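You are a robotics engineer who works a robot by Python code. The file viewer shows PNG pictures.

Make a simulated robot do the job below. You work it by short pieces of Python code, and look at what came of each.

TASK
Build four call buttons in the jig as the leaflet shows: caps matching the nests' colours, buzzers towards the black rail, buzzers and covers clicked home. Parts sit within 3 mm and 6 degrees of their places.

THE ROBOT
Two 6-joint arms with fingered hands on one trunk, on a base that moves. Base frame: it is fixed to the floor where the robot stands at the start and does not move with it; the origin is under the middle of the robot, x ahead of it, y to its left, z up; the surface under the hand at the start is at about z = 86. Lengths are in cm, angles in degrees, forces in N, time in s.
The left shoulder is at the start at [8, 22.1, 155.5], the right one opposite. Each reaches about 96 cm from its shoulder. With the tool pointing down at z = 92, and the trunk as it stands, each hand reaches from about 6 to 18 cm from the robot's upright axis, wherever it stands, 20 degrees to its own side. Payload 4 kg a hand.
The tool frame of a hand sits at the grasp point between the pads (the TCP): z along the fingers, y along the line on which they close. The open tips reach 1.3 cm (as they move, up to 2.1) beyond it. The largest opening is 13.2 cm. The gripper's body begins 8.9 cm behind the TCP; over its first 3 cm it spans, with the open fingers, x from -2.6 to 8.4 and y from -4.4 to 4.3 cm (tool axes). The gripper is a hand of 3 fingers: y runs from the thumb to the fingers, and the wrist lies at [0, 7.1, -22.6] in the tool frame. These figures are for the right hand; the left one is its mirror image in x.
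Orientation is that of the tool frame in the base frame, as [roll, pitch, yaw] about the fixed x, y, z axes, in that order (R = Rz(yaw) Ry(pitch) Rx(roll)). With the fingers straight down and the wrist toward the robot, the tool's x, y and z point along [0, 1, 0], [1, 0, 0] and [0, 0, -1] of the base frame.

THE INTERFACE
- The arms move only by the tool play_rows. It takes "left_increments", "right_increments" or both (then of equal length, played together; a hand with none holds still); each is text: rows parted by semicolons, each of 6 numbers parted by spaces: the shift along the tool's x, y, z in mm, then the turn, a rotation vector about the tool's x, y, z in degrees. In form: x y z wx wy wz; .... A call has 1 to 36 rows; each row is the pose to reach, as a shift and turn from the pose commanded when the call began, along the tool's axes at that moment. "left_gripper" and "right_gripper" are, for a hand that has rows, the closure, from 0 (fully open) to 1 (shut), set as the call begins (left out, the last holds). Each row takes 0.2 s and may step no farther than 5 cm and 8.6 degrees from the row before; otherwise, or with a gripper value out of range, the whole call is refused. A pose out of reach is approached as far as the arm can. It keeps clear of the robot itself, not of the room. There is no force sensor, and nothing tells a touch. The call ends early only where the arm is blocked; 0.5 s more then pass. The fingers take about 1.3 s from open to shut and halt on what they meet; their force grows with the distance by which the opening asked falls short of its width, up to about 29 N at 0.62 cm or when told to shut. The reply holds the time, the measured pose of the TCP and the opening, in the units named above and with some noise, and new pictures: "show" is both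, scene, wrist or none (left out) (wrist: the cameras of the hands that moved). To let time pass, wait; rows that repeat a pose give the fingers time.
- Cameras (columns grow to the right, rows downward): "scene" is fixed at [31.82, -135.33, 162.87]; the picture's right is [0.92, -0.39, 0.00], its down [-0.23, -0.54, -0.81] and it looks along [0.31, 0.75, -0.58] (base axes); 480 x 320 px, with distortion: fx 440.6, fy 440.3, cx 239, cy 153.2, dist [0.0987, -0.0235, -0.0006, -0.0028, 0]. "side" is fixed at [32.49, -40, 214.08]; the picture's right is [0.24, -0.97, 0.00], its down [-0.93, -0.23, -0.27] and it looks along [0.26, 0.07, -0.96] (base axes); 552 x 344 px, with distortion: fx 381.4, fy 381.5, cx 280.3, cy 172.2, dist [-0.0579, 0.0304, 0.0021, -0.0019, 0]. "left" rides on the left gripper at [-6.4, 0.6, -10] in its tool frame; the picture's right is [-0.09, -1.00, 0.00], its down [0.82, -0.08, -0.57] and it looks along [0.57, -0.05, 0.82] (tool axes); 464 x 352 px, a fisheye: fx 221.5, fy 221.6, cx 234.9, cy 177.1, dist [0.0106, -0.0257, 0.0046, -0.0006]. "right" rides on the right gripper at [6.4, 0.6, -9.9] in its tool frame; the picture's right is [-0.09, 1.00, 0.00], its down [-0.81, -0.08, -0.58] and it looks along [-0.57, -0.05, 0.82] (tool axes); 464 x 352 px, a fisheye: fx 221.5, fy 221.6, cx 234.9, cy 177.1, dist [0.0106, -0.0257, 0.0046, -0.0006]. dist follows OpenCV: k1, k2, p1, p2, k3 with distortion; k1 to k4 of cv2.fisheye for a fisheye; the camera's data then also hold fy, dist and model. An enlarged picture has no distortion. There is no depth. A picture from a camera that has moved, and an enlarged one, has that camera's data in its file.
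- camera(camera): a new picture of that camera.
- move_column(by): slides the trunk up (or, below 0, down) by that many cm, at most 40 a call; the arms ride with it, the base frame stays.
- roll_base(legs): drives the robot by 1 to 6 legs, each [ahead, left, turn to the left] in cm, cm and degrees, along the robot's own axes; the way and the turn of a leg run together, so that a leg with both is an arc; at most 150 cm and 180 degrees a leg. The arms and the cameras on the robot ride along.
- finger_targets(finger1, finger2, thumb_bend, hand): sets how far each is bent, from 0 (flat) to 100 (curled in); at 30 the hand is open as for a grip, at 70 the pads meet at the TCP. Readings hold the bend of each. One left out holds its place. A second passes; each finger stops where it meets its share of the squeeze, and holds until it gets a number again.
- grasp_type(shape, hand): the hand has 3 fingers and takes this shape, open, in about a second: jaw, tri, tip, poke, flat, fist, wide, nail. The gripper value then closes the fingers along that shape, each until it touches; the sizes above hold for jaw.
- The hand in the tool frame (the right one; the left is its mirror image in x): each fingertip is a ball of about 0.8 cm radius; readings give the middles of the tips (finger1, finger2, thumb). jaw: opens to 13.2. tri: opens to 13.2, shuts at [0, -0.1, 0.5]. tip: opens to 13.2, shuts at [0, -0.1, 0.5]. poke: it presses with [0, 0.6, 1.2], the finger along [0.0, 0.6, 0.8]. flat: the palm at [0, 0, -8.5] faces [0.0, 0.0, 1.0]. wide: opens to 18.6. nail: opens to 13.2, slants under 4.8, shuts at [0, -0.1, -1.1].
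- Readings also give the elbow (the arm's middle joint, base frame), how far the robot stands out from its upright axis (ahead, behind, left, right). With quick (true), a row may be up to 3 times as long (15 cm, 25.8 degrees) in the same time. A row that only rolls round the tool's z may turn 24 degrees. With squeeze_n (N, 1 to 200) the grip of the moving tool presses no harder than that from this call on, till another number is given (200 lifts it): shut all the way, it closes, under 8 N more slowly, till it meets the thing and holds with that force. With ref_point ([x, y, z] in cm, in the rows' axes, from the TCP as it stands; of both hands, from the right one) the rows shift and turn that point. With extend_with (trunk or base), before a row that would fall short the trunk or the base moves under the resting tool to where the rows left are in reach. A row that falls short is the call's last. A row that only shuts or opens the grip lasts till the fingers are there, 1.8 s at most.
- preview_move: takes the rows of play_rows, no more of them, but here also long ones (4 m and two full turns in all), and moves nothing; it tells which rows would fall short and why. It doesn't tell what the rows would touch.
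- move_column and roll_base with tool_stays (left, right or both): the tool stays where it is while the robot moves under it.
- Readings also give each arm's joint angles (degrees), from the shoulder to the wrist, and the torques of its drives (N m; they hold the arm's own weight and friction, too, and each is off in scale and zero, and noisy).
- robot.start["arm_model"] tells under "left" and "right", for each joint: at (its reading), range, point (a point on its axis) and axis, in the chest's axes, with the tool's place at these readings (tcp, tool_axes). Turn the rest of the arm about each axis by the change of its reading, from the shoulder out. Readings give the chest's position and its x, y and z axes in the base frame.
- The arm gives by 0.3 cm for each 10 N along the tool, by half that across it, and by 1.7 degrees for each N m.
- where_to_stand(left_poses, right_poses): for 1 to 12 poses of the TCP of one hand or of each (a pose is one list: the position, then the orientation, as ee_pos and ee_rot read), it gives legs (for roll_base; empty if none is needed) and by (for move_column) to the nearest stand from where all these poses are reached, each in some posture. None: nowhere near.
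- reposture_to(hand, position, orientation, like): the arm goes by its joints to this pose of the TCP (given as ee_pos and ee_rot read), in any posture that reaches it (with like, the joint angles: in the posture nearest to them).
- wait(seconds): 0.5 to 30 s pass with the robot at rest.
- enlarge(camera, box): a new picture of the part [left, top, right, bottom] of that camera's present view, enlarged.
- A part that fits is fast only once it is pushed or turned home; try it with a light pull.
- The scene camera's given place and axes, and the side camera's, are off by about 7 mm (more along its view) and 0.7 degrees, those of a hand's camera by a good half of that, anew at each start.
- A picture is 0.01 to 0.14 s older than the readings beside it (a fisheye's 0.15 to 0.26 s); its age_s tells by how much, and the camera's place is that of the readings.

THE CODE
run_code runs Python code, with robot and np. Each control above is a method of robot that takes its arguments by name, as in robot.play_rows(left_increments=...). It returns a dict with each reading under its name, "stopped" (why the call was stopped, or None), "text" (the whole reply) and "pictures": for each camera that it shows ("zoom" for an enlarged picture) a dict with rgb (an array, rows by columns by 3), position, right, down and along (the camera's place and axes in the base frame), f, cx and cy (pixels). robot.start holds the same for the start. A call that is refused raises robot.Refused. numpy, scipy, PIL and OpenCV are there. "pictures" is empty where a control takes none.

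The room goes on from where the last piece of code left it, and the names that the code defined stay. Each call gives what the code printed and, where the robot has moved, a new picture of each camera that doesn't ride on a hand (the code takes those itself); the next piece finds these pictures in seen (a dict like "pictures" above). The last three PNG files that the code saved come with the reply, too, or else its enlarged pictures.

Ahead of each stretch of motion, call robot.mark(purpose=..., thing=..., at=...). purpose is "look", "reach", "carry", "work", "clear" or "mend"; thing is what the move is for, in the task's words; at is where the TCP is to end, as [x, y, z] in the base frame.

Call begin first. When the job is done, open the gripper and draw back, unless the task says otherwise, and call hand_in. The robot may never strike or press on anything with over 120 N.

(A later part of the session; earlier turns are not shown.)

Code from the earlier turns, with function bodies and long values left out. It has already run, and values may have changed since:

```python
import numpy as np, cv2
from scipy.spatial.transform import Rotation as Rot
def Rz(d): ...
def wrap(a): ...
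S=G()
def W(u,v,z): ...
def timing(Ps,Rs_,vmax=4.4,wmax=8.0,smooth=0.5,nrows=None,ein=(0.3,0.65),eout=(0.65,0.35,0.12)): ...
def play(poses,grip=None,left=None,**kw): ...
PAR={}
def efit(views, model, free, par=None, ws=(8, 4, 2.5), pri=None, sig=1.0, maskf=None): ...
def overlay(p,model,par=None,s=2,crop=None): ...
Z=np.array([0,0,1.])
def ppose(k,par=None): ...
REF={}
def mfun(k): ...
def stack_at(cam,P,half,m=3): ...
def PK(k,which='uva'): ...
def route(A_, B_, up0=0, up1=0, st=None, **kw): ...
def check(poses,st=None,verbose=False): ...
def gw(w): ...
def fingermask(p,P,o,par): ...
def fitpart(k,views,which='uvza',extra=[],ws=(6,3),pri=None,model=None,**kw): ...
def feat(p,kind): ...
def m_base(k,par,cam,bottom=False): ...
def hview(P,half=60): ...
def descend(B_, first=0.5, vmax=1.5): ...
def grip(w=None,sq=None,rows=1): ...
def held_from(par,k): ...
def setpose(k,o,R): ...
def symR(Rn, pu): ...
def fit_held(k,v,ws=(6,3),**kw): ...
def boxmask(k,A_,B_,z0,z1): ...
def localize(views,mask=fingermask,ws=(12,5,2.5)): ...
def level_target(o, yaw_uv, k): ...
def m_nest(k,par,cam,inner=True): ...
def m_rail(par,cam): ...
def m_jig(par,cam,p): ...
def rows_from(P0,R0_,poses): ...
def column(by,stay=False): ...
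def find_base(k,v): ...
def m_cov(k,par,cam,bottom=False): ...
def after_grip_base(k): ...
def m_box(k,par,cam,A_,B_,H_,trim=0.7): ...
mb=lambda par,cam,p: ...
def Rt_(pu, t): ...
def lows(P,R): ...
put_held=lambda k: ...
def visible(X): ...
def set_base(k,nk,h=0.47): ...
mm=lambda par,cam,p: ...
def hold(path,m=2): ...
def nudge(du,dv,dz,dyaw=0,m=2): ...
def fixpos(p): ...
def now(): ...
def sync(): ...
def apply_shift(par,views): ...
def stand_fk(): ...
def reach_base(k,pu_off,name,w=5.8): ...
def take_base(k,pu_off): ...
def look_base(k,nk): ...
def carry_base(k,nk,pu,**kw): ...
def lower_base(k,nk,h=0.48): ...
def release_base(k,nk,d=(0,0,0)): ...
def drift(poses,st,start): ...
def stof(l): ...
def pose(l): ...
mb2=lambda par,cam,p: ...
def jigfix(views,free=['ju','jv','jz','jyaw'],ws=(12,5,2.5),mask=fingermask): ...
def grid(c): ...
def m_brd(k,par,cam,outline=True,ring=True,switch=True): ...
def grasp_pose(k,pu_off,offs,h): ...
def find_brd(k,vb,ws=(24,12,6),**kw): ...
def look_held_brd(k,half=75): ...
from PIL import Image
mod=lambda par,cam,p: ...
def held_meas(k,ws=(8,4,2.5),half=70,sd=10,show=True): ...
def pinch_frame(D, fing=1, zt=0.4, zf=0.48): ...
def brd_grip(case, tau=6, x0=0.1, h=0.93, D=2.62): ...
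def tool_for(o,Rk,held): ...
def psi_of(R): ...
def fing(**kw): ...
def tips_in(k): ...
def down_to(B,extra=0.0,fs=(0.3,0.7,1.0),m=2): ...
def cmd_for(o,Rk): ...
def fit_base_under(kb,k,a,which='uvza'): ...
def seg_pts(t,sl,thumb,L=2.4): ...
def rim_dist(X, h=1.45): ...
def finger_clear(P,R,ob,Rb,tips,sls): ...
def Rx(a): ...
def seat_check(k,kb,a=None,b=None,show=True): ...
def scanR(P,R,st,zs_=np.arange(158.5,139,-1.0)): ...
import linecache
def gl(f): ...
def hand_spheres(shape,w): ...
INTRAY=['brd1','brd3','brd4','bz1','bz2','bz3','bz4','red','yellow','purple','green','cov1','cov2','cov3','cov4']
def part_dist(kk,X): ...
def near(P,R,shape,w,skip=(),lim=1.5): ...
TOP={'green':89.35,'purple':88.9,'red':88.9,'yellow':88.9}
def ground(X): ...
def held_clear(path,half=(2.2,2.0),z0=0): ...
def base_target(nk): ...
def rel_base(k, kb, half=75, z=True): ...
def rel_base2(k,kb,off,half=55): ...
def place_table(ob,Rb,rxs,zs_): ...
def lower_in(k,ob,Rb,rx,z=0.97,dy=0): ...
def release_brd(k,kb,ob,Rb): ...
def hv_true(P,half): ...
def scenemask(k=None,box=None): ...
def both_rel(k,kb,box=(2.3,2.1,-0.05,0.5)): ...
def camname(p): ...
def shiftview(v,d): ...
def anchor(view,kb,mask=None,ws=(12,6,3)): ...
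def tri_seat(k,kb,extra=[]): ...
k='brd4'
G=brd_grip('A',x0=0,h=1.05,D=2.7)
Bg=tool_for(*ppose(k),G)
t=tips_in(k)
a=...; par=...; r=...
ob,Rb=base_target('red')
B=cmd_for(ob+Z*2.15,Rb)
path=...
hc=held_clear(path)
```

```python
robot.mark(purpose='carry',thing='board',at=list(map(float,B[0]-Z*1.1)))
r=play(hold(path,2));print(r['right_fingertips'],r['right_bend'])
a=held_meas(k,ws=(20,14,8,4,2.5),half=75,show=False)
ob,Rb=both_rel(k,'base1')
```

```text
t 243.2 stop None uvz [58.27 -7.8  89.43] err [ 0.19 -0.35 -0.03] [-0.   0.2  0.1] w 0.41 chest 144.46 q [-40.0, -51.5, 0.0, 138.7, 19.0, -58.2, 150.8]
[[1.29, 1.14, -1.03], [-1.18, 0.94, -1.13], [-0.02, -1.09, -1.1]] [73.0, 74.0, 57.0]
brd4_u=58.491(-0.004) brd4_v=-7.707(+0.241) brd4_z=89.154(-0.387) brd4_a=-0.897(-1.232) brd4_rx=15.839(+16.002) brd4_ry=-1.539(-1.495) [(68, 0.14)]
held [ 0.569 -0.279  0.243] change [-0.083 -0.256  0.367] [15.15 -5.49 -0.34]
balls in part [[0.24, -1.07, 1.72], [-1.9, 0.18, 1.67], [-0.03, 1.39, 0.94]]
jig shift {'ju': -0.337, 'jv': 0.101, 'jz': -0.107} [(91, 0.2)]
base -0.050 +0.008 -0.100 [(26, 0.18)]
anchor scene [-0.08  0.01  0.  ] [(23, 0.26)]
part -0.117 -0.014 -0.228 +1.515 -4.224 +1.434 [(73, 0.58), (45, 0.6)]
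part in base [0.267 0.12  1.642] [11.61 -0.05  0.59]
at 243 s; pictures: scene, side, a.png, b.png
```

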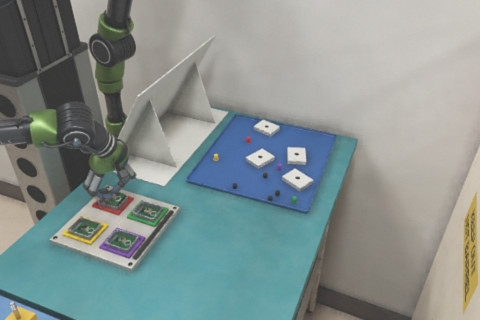

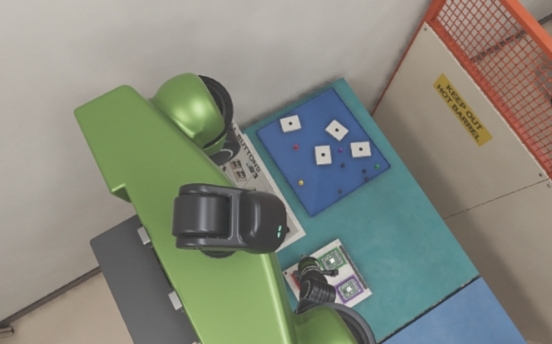

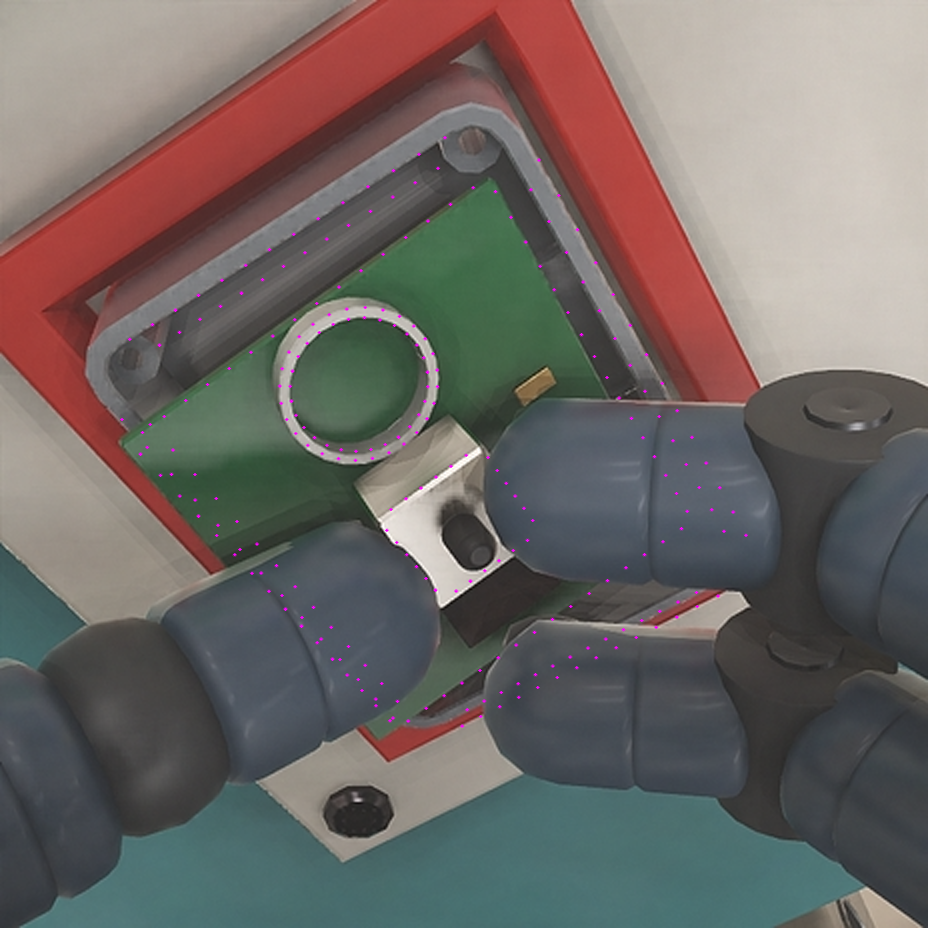

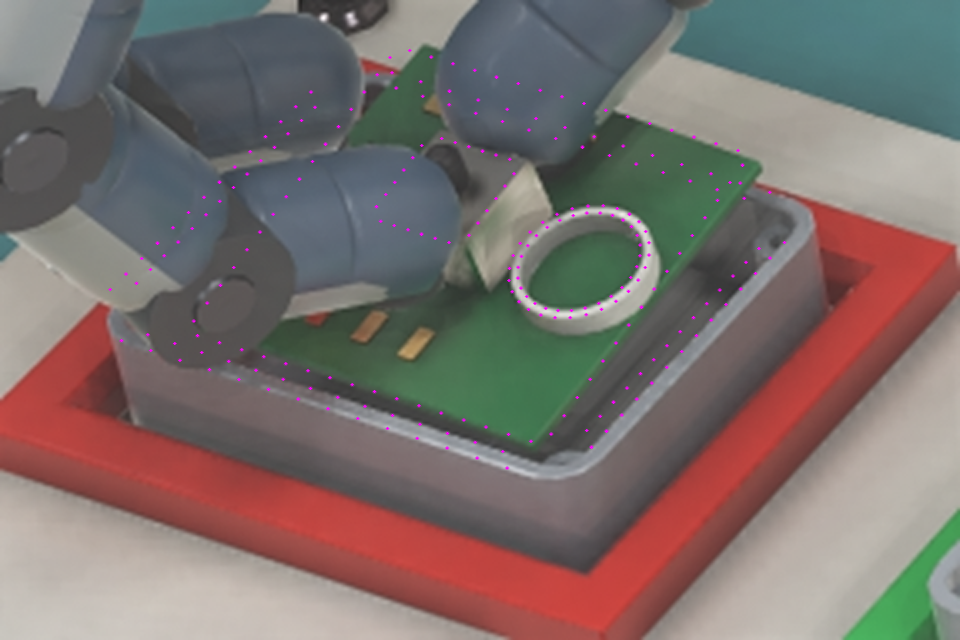

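```python
a=held_meas(k,ws=(20,14,8,4,2.5),half=75,show=False)
mk=scenemask(k,(2.3,2.1,-0.05,0.5));kb='base1'
aw=hview(ppose(kb)[0]+Z*1.2,115);pj_=jigfix([aw],['ju','jv','jz'],mask=mk)
az=hview(ppose(kb)[0]+Z*1.5,75);keep={x:PAR[x] for x in PAR if x.startswith(kb+'_')};print(keep)
for du in(-0.3,-0.15,0,0.1):
    PAR.update(keep);PAR[kb+'_u']+=du;PAR[kb+'_v']+=0.1;PAR[kb+'_z']=87.392+pj_['jz']-PAR['jz']
    REF[kb]=ppose(kb);f=PK(kb,list('uva'));pb,_=efit([az],lambda par,cam,p:m_base(kb,par,cam),f,ws=(5,3),maskf=mk);REF.pop(kb)
    print(du,[round(pb[x],3) for x in f],efit.info)
    if du==0: pbb=pb
PAR.update(keep)
Image.fromarray(overlay(aw,lambda p_,cam,p:m_jig(pj_,cam,p)+m_base(kb,pbb,cam)+m_brd(k,PAR,cam),PAR,3)).save('/tmp/a.png')
```

```text
brd4_u=58.478(+0.103) brd4_v=-7.702(+0.020) brd4_z=89.148(+0.222) brd4_a=-0.823(-1.430) brd4_rx=16.241(+4.627) brd4_ry=-0.916(-0.812) [(65, 0.14)]
held [ 0.555 -0.278  0.25 ] change [ 0.07  -0.038 -0.232] [ 4.61 -1.39  1.08]
balls in part [[0.24, -1.06, 1.74], [-1.9, 0.19, 1.65], [-0.03, 1.39, 0.94]]
jig shift {'ju': -0.233, 'jv': 0.104, 'jz': -0.091} [(83, 0.16)]
{'base1_u': np.float64(58.494699791941244), 'base1_v': np.float64(-7.950435522304878), 'base1_z': np.float64(87.39170483482258), 'base1_a': np.float64(0.12930916567600548), 'base1_rx': np.float64(0.0), 'base1_ry': np.float64(0.0)}
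Traceback (most recent call last):
  File "code160", line 7, in <module>
    REF[kb]=ppose(kb);f=PK(kb,list('uva'));pb,_=efit([az],lambda par,cam,p:m_base(kb,par,cam),f,ws=(5,3),maskf=mk);REF.pop(kb)
                                                ~~~~^^^^^^^^^^^^^^^^^^^^^^^^^^^^^^^^^^^^^^^^^^^^^^^^^^^^^^^^^^^^^^
  File "code28", line 82, in efit
    P,T=e[0],e[1];kind,thr=(e[2],e[3]) if len(e)>2 else('rgb',5);uv=pj_(o,R,p,P);t=pj_(o,R,p,P+T*0.01)-uv;t/=n(t,axis=1,keepdims=True)+1e-12;nr=np.stack([t[:,1],-t[:,0]],1);pol=0
                                                                    ~~~^^^^^^^^^
TypeError: 'dict' object is not callable
at 243 s; pictures: 1734_zoom.png, 1738_zoom.png, 1740_zoom.png
```

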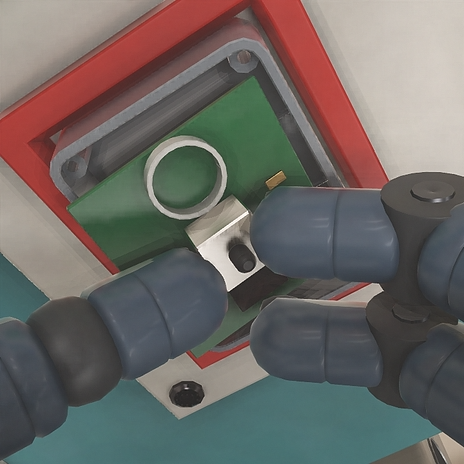

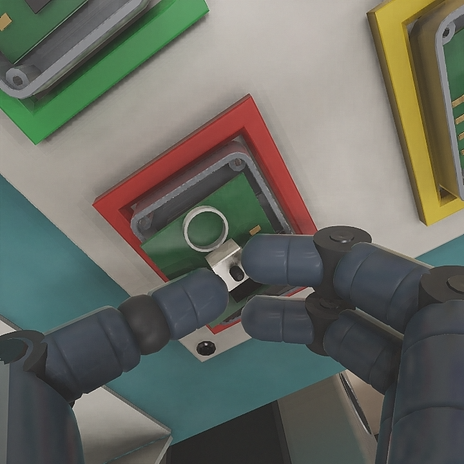

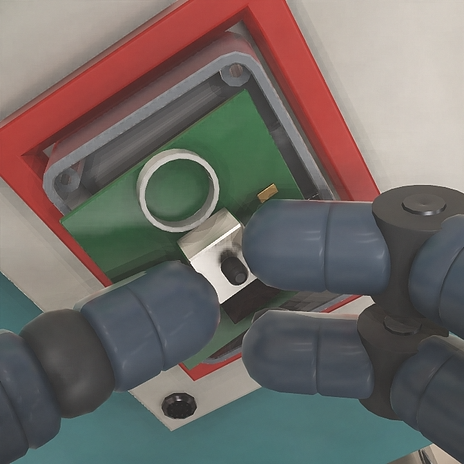

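```python
pjig=pj_
import re
for i in range(1,160):
    L_=linecache.getlines(f'code{i}')
    for j,l in enumerate(L_):
        if l.startswith('def pj_(') or l.startswith('pj_=lambda'):
            e=j+1
            while e<len(L_) and L_[e].startswith(' '): e+=1
            srcpj=''.join(L_[j:e]);print(i,srcpj)
exec(srcpj)
for du in(-0.3,-0.15,0,0.1):
    PAR.update(keep);PAR[kb+'_u']+=du;PAR[kb+'_v']+=0.1;PAR[kb+'_z']=87.392+pjig['jz']-PAR['jz']
    REF[kb]=ppose(kb);f=PK(kb,list('uva'));pb,_=efit([az],lambda par,cam,p:m_base(kb,par,cam),f,ws=(5,3),maskf=mk);REF.pop(kb)
    print(du,[round(pb[x],3) for x in f],efit.info)
    if du==-0.15: pbb=pb
PAR.update(keep)
Image.fromarray(overlay(aw,lambda p_,cam,p:m_jig(pjig,cam,p)+m_base(kb,pbb,cam)+m_brd(k,PAR,cam),PAR,3)).save('/tmp/a.png')
Image.fromarray(overlay(az,lambda p_,cam,p:m_jig(pjig,cam,p)+m_base(kb,pbb,cam)+m_brd(k,PAR,cam),PAR,2)).save('/tmp/b.png')
```

```text
28 def pj_(o,R,p,P):
    c=(P-o)@R;return np.stack([p['cx']+p['f']*c[:,0]/c[:,2],p['cy']+p['f']*c[:,1]/c[:,2]],1)

-0.3 [np.float64(58.113), np.float64(-7.844), np.float64(0.031)] [(25, 0.13)]
-0.15 [np.float64(58.306), np.float64(-7.842), np.float64(0.07)] [(40, 0.24)]
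0 [np.float64(58.5), np.float64(-7.845), np.float64(0.2)] [(30, 0.36)]
0.1 [np.float64(58.558), np.float64(-7.843), np.float64(0.116)] [(28, 0.18)]
at 243 s; pictures: a.png, b.png
```

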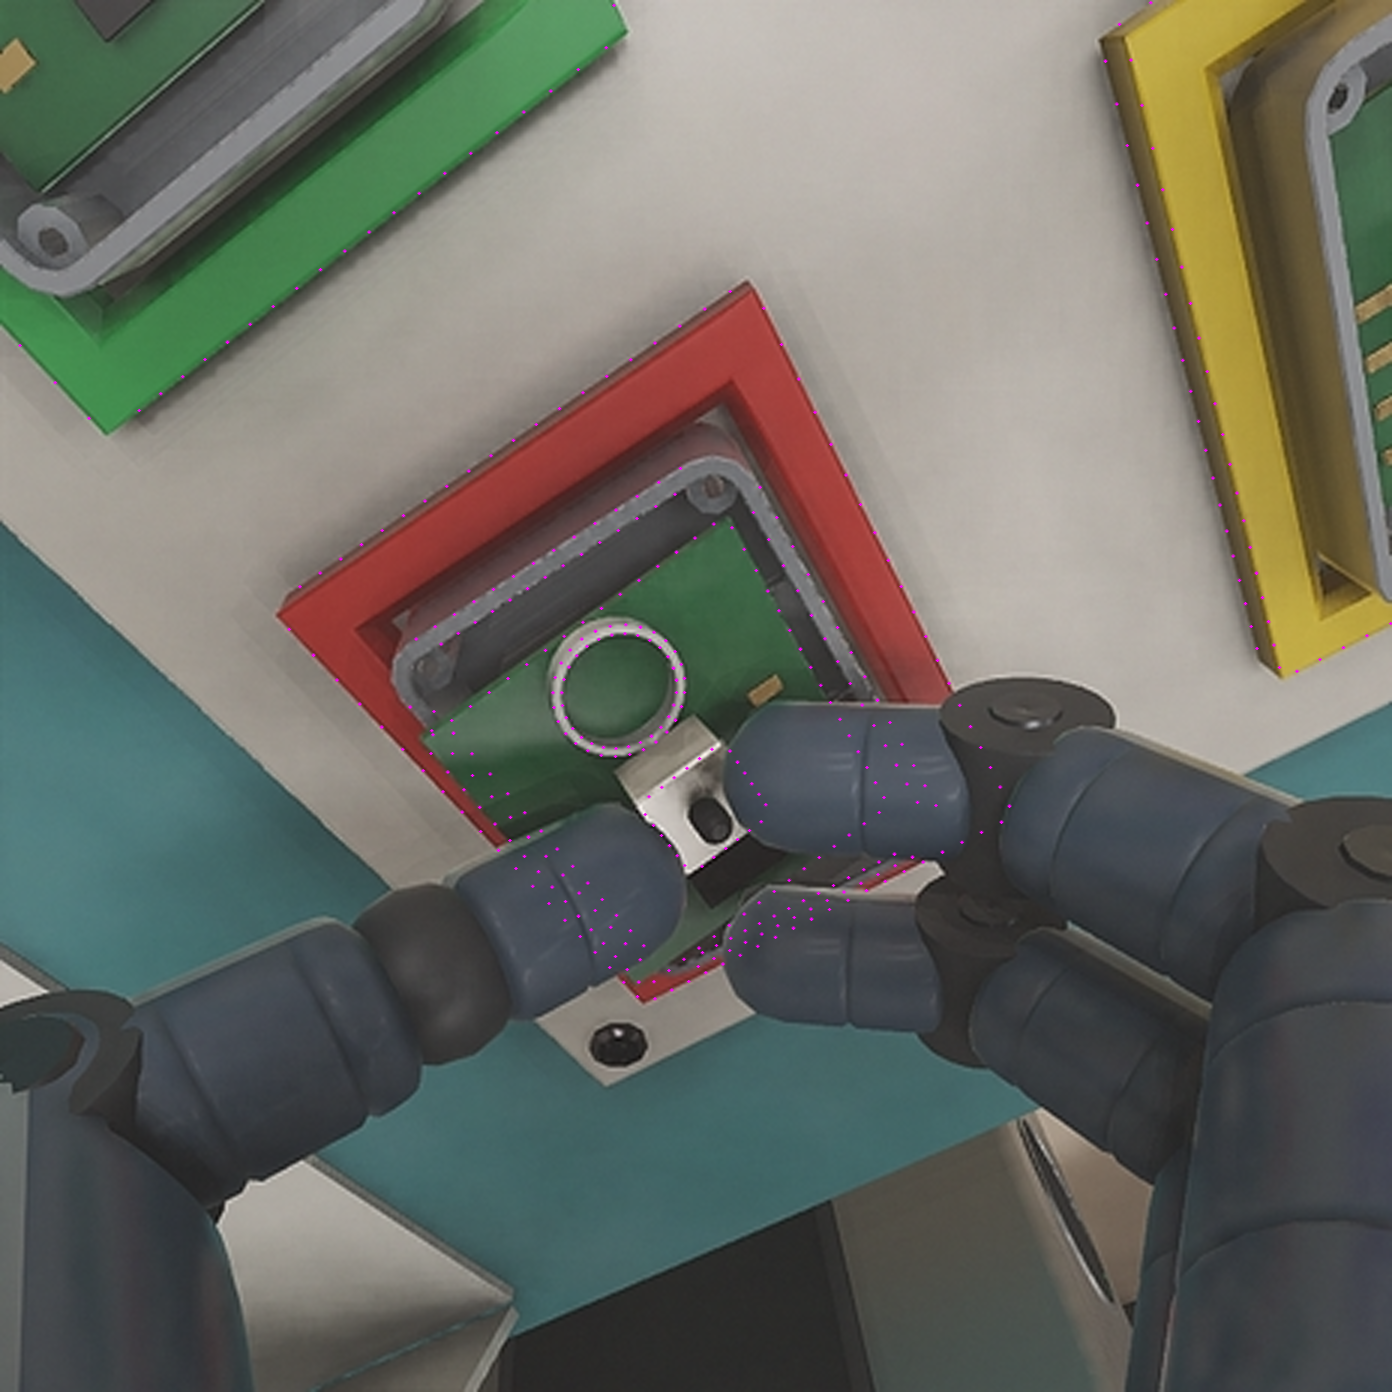

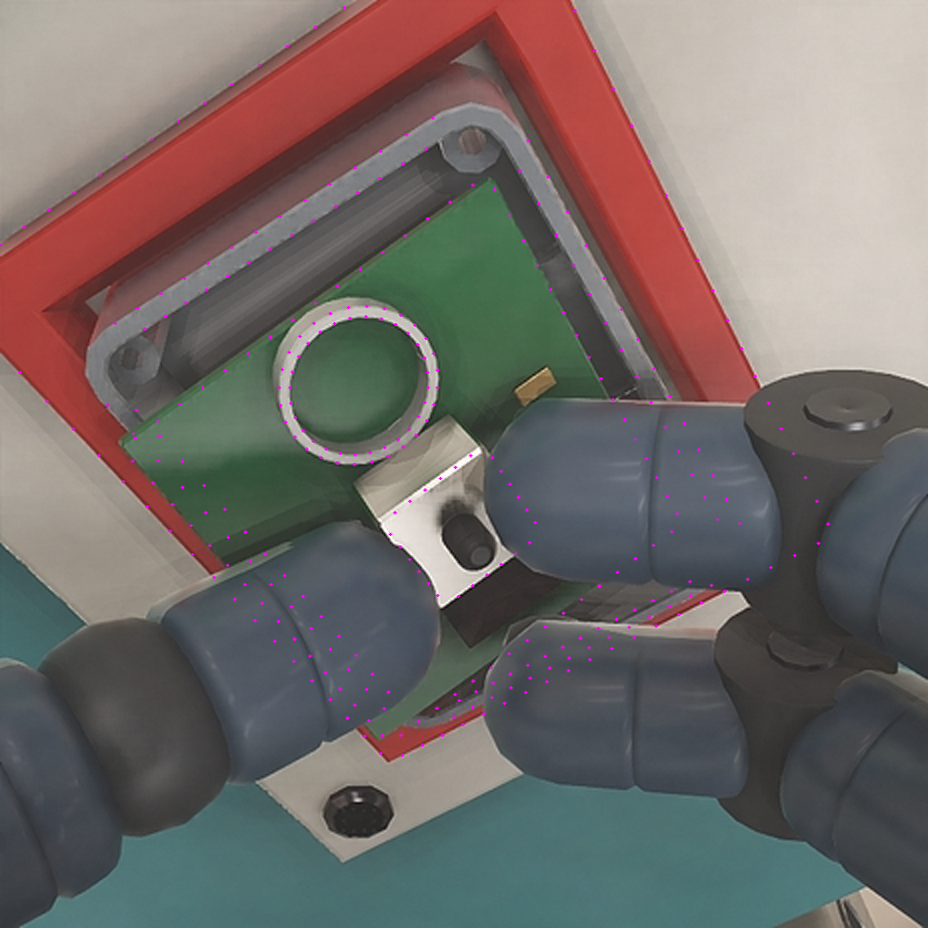

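```python
def best_base(view,kb,mk,which='uva',dus=(-0.2,-0.1,0,0.1,0.2),dvs=(-0.15,0,0.15)):
    P0_=dict(PAR);res=[]
    for du in dus:
        for dv in dvs:
            p0=dict(P0_);p0[kb+'_u']+=du;p0[kb+'_v']+=dv;REF[kb]=ppose(kb,p0);f=PK(kb,list(which))
            try: pb,_=efit([view],lambda par,cam,p:m_base(kb,par,cam),f,par=p0,ws=(5,3),maskf=mk);res.append((efit.info[0][0]-10*efit.info[0][1],pb,efit.info))
            except Exception as e: pass
            REF.pop(kb)
    res.sort(key=lambda x:-x[0]);pb=res[0][1];print('base',camname(view),[round(pb[x]-PAR[x],3) for x in f],res[0][2]);return pb
def both_rel(k,kb,box=(2.3,2.1,-0.05,0.5),sd=6):
    mk=scenemask(k,box)
    aw=hview(ppose(kb)[0]+Z*1.2,115);pj=jigfix([aw],['ju','jv','jz'],mask=mk);d=W(pj['ju']-PAR['ju'],pj['jv']-PAR['jv'],pj['jz']-PAR['jz'])
    az=hview(ppose(kb)[0]+Z*1.5,75)
    keep={x:PAR[x] for x in PAR if x.startswith(kb+'_')};o_,R_=ppose(kb);setpose(kb,np.r_[o_[:2],87.392]+d,R_)
    PAR.update(best_base(az,kb,mk))
    vs=shiftview(stack_at('scene',ppose(kb)[0]+Z*1.6,20,m=6),-d);pb=best_base(vs,kb,mk,'uv')
    vs=shiftview(vs,W(pb[kb+'_u']-PAR[kb+'_u'],pb[kb+'_v']-PAR[kb+'_v'],0))
    ob,Rb=ppose(kb);Rb=Rz(wrap(2*PAR[kb+'_a'])/2-45.7)
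    REF[k]=ppose(k);f=PK(k,['u','v','z','a','rx','ry']);mdl0=lambda par,cam,p:mfun(k)(k,par,cam)
    o,Rk=ppose(k);print('hand only',(Rb.T@(o-ob)).round(3))
    ps,_=efit([vs],mdl0,PK(k,list('uv')),ws=(14,8,4),maskf=scenemask());print('scene only (z kept)',(Rb.T@(ppose(k,ps)[0]-ob)).round(3),efit.info)
    par,_=efit([az,vs],mdl0,f,ws=(12,6,3),pri={k+'_rx':(PAR[k+'_rx'],sd),k+'_ry':(PAR[k+'_ry'],sd)},maskf=scenemask());REF.pop(k)
    print('part',' '.join(f'{par[x]-PAR[x]:+.3f}' for x in f),efit.info);PAR.update(par);S.held=held_from(PAR,k)
    mdl=lambda p_,cam,p:m_base(kb,p_,cam)+mfun(k)(k,p_,cam)
    Image.fromarray(overlay(az,mdl,PAR,2)).save('/tmp/a.png');Image.fromarray(overlay(vs,mdl,PAR,2)).save('/tmp/b.png')
    o,Rk=ppose(k);PAR.update(keep)
    print('part in base',(Rb.T@(o-ob)).round(3),np.degrees(Rot.from_matrix(Rb.T@Rk).as_rotvec()).round(2));return ob,Rb
ob,Rb=both_rel(k,'base1')
place_table(ob,Rb,(16,13,10),(1.1,1.0,0.9))
```

```text
jig shift {'ju': -0.331, 'jv': 0.101, 'jz': -0.106} [(88, 0.17)]
base hand [np.float64(0.138), np.float64(0.008), np.float64(-0.086)] [(41, 0.24)]
base scene [np.float64(-0.069), np.float64(0.009)] [(44, 0.49)]
hand only [0.176 0.139 1.862]
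scene only (z kept) [0.289 0.018 1.862] [(46, 0.71)]
part -0.097 -0.032 -0.212 +1.623 -4.966 +0.810 [(68, 0.43), (44, 0.66)]
part in base [0.079 0.107 1.65 ] [11.28 -0.03  0.75]
16 1.1 edges 1.65 0.55 [0.42, 0.95, 0.87] [0.42, 0.81, 0.78]
16 1.0 edges 1.55 0.45 [0.32, 0.87, 0.79] [0.32, 0.72, 0.69]
16 0.9 edges 1.45 0.35 [0.23, 0.79, 0.71] [0.23, 0.63, 0.61]
13 1.1 edges 1.55 0.65 [0.53, 0.96, 0.77] [0.53, 0.85, 0.67]
13 1.0 edges 1.45 0.55 [0.43, 0.88, 0.69] [0.44, 0.76, 0.58]
13 0.9 edges 1.35 0.45 [0.34, 0.8, 0.6] [0.34, 0.67, 0.5]
10 1.1 edges 1.45 0.75 [0.63, 0.97, 0.67] [0.65, 0.88, 0.56]
10 1.0 edges 1.35 0.65 [0.54, 0.89, 0.58] [0.55, 0.79, 0.48]
10 0.9 edges 1.25 0.55 [0.45, 0.81, 0.5] [0.46, 0.7, 0.39]
at 243 s; pictures: a.png, b.png
```

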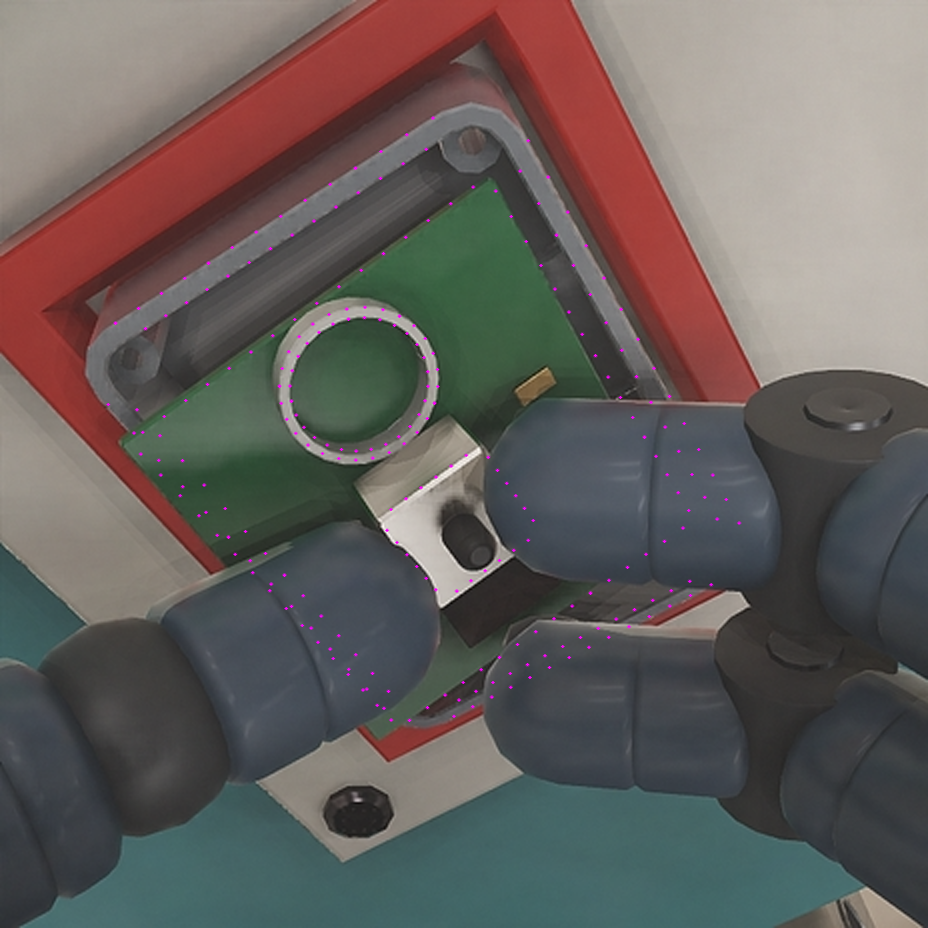

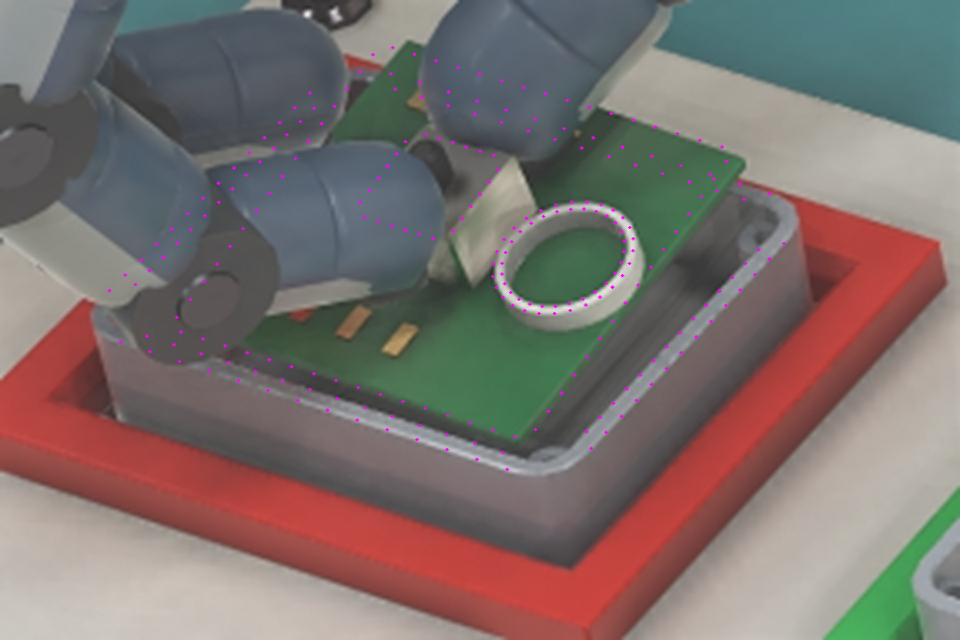

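```python
P,R=S.cmd['right'];o,Rk=ppose(k)
Rr=Rot.from_rotvec(Rb[:,0]*np.radians(-2.5)).as_matrix();dl=Rb@np.array([-0.13,-0.11,0])
B=(o+Rr@(P-o)+dl-Z*0.82,Rr@R)
robot.mark(purpose='carry',thing='board',at=list(map(float,B[0])))
r=play([(B[0]+Z*0.68,B[1]),(B[0]+Z*0.3,B[1]),B,B]);print(r['right_fingertips'],r['right_joint torques'])
a=held_meas(k,ws=(20,14,8,4,2.5),half=75,show=False)
ob,Rb=both_rel(k,'base1')
```

```text
t 244.5 stop None uvz [57.88 -7.67 88.75] err [ 0.17 -0.01  0.11] [-0.1  0.1  0.1] w 0.46 chest 144.46 q [-48.0, -50.3, 0.0, 137.4, 12.4, -57.5, 160.5]
[[1.29, 1.14, -1.03], [-1.26, 0.94, -1.09], [0.07, -1.08, -1.11]] [0.38, -6.18, -0.3, 7.29, 0.14, 0.4, -0.01]
brd4_u=58.376(+0.124) brd4_v=-7.783(+0.061) brd4_z=88.380(+0.262) brd4_a=-1.672(-2.473) brd4_rx=14.794(+5.994) brd4_ry=-1.864(-1.581) [(81, 0.15)]
held [ 0.569 -0.3    0.194] change [ 0.075 -0.069 -0.278] [ 6.19 -1.47  2.15]
balls in part [[0.25, -1.06, 1.71], [-1.99, 0.17, 1.6], [0.01, 1.33, 0.89]]
jig shift {'ju': -0.093, 'jv': -0.045, 'jz': -0.11} [(91, 0.14)]
base hand [np.float64(0.031), np.float64(0.002), np.float64(-0.011)] [(41, 0.11)]
base scene [np.float64(0.04), np.float64(0.015)] [(42, 0.47)]
hand only [-0.056  0.21   1.098]
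scene only (z kept) [0.018 0.111 1.098] [(70, 0.54)]
part -0.070 +0.055 -0.091 -1.535 -0.800 +2.347 [(72, 0.52), (63, 0.31)]
part in base [-0.126  0.265  1.007] [14.    0.08 -3.31]
at 245 s; pictures: scene, side, a.png, b.png
```

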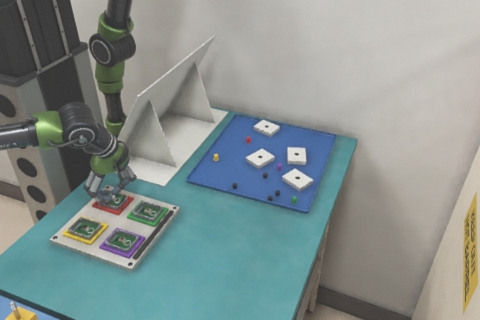

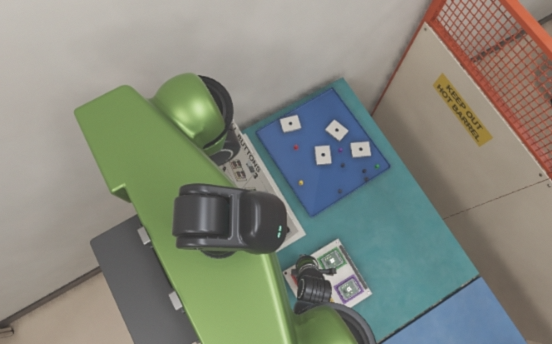

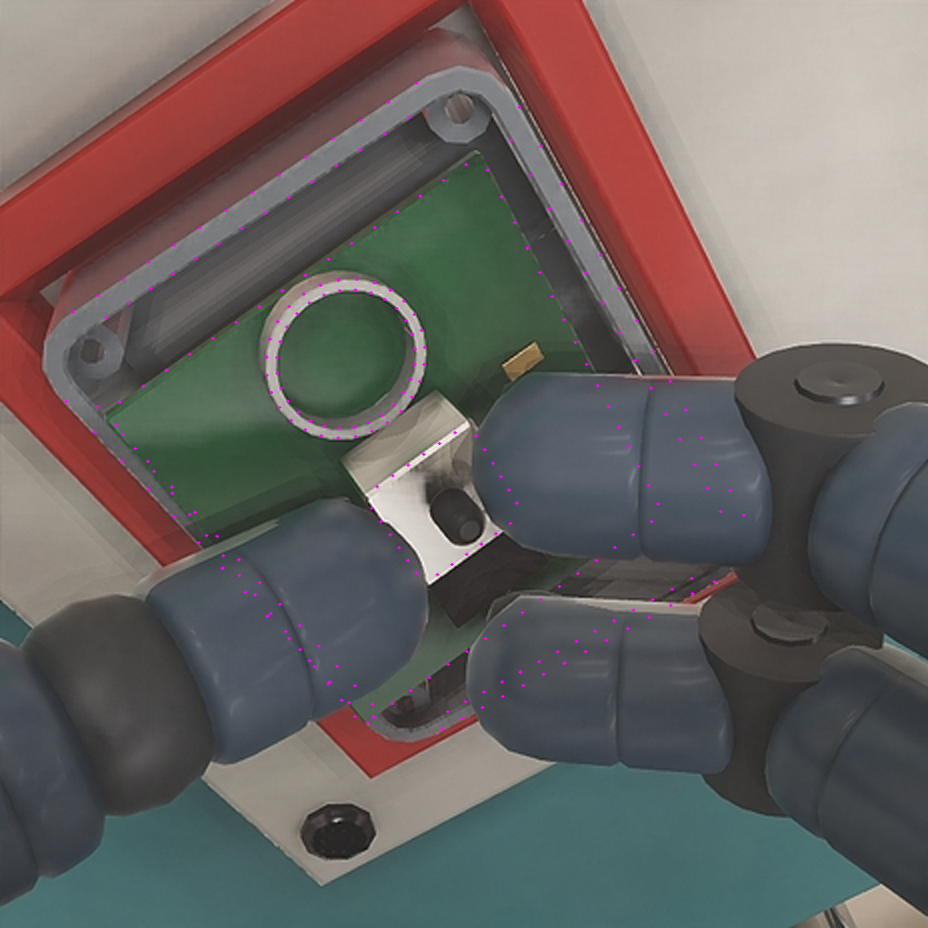

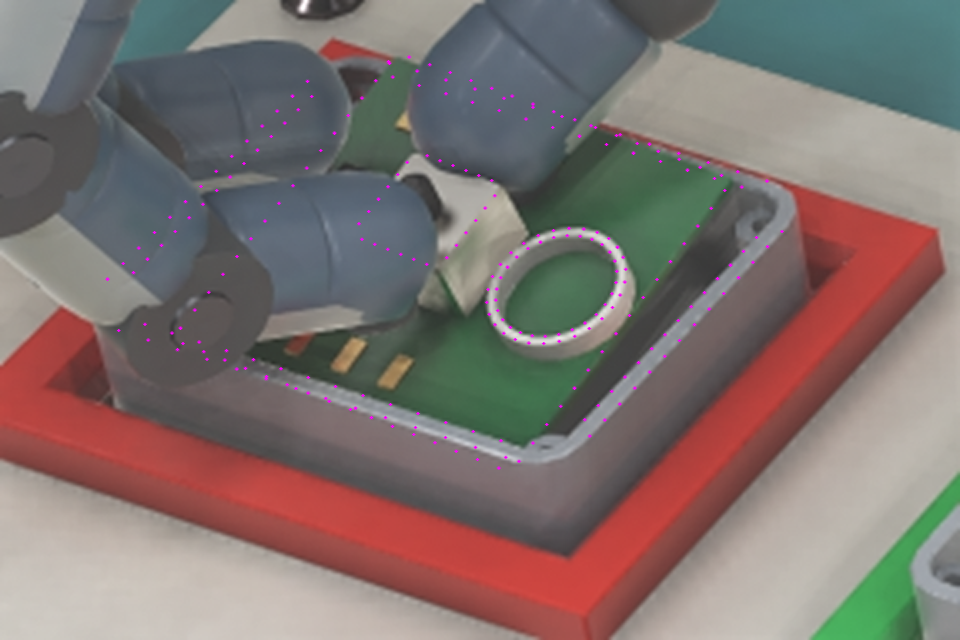

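```python
P,R=S.cmd['right'];o,Rk=ppose(k)
Rr=Rz(2.3);dl=Rb@np.array([0.05,-0.33,0])
B=(o+Rr@(P-o)+dl-Z*0.1,Rr@R)
r=play([(B[0]+Z*0.1,B[1]),B,B]);print(r['right_fingertips'],r['right_joint torques'])
a=held_meas(k,ws=(20,14,8,4,2.5),half=75,show=False)
ob,Rb=both_rel(k,'base1')
```

```text
t 245.2 stop None uvz [57.98 -8.01 88.64] err [ 0.21 -0.03  0.1 ] [-0.1  0.1 -0.2] w 0.43 chest 144.46 q [-45.0, -50.6, 0.0, 137.2, 15.2, -58.3, 154.6]
[[1.29, 1.14, -1.03], [-1.21, 0.9, -1.13], [0.0, -1.11, -1.15]] [0.49, -6.11, -0.38, 6.99, 0.16, 0.25, 0.01]
brd4_u=58.413(+0.056) brd4_v=-8.150(-0.090) brd4_z=88.203(+0.014) brd4_a=0.243(+1.285) brd4_rx=12.359(-1.647) brd4_ry=-1.510(-1.993) [(81, 0.17)]
held [ 0.573 -0.27   0.277] change [ 0.086  0.062 -0.008] [-0.78  2.6  -0.71]
balls in part [[0.27, -1.07, 1.73], [-1.91, 0.18, 1.69], [-0.02, 1.41, 1.04]]
jig shift {'ju': -0.117, 'jv': -0.099, 'jz': -0.164} [(80, 0.33)]
base hand [np.float64(0.005), np.float64(-0.051), np.float64(0.302)] [(47, 0.2)]
base scene [np.float64(0.028), np.float64(-0.016)] [(44, 0.41)]
hand only [ 0.03  -0.049  0.974]
scene only (z kept) [ 0.129 -0.215  0.974] [(55, 0.51)]
part -0.116 +0.037 -0.150 -1.260 -3.104 +3.120 [(74, 0.34), (52, 0.41)]
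part in base [-0.085 -0.012  0.825] [ 9.27  1.49 -1.44]
at 245 s; pictures: scene, side, a.png, b.png
```

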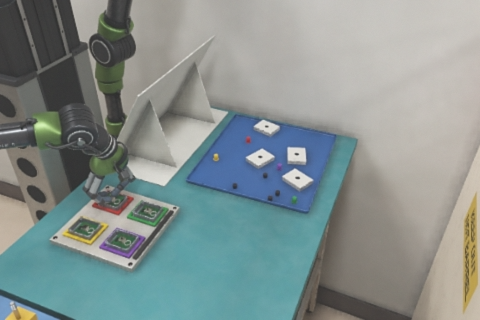

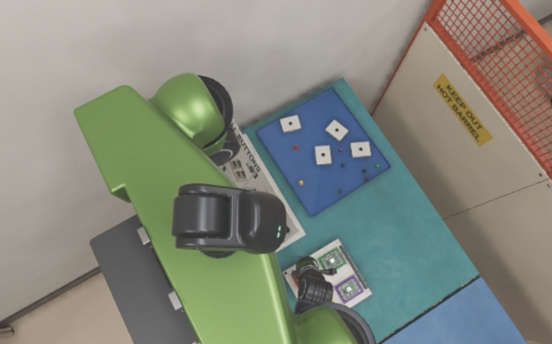

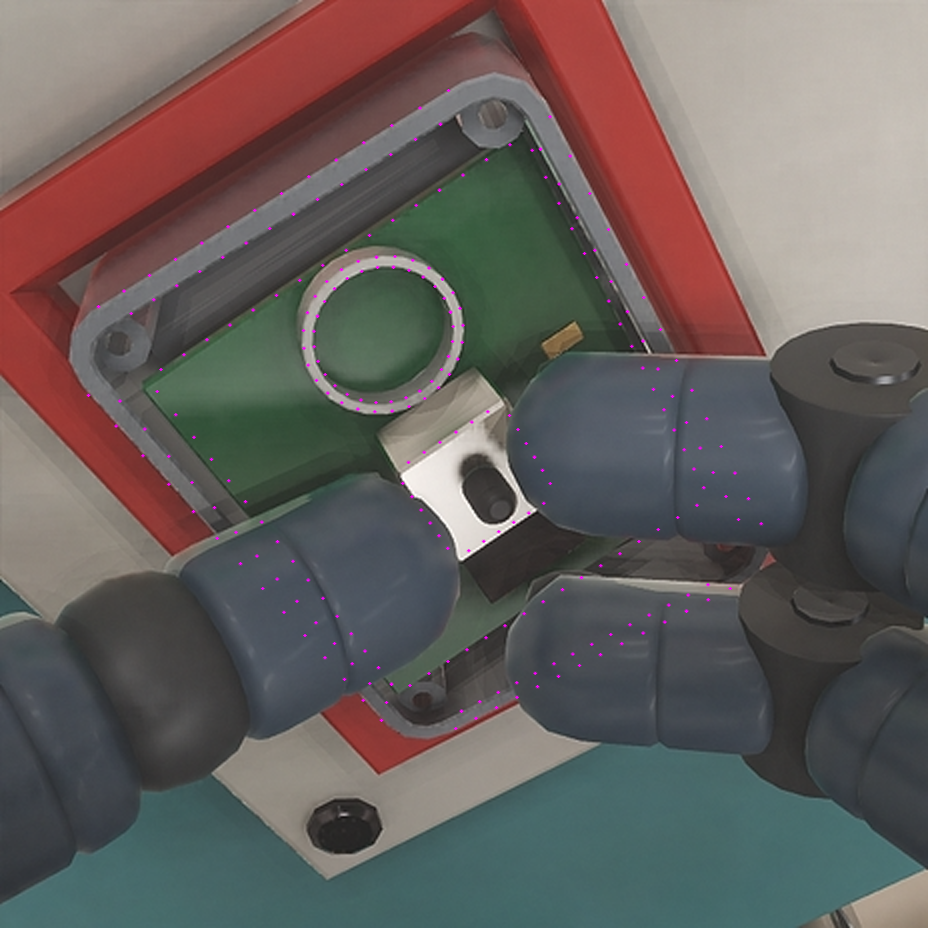

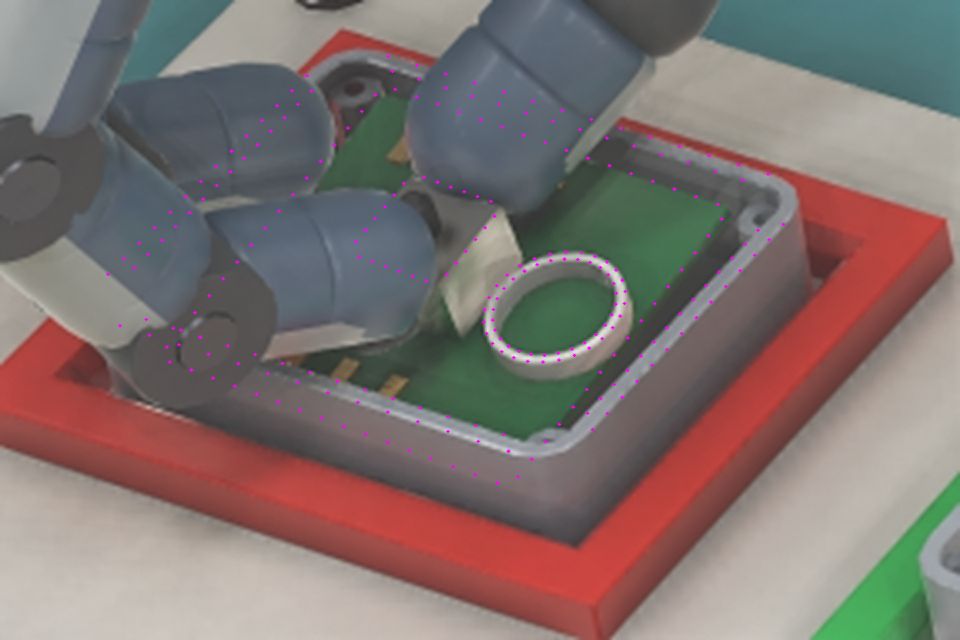

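```python
P,R=S.cmd['right']
robot.mark(purpose='clear',thing='board',at=list(map(float,P+Z*2.5)))
r=play([(P,R),(P+Z*0.05,R),(P+Z*0.4,R),(P+Z*1.3,R),(P+Z*2.2,R),(P+Z*2.5,R),(P+Z*2.5,R)],grip=gw(1.6),squeeze_n=8);print(r['right_fingertips'])
kb='base1';PAR[k+'_a']=0
vh=hv_true(ppose(kb)[0]+Z*0.8,90);PAR.update(best_base(vh,kb,fingermask,dus=(-0.1,0,0.1),dvs=(-0.1,0,0.1)))
par=tri_seat(k,kb)
for c in ['u','v','z','a']: PAR[k+'_'+c]=par[k+'_'+c]
TOP['red']=89.35;INTRAY.remove('brd4')
Image.fromarray(overlay(vh,lambda p_,cam,p:m_base(kb,p_,cam)+m_brd(k,p_,cam),par,2)).save('/tmp/b.png')
```

```text
t 247.5 stop None uvz [58.   -8.06 91.05] err [ 0.19 -0.08  0.01] [-0.1  0.1 -0.2] w 1.6 chest 144.46 q [-44.9, -51.3, 0.0, 141.5, 14.7, -61.8, 155.6]
[[1.18, 1.59, -1.14], [-1.25, 1.58, -0.95], [-0.01, -1.66, -1.22]]
jig shift {'ju': -0.208, 'jv': -0.023, 'jz': 0.032} [(70, 0.22)]
base hand [np.float64(0.145), np.float64(0.051), np.float64(0.032)] [(72, 0.2)]
jig shift {'ju': -0.209, 'jv': -0.027, 'jz': 0.031} [(76, 0.24)]
anchor hand [0. 0. 0.] [(70, 0.29)]
anchor scene [-0.06  0.    0.  ] [(65, 0.42)]
in base [-0.053 -0.072  0.339] [ 0.01 -0.06 -0.06] [(111, 0.31), (85, 0.35)] {}
at 248 s; pictures: scene, side, a.png, b.png
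```

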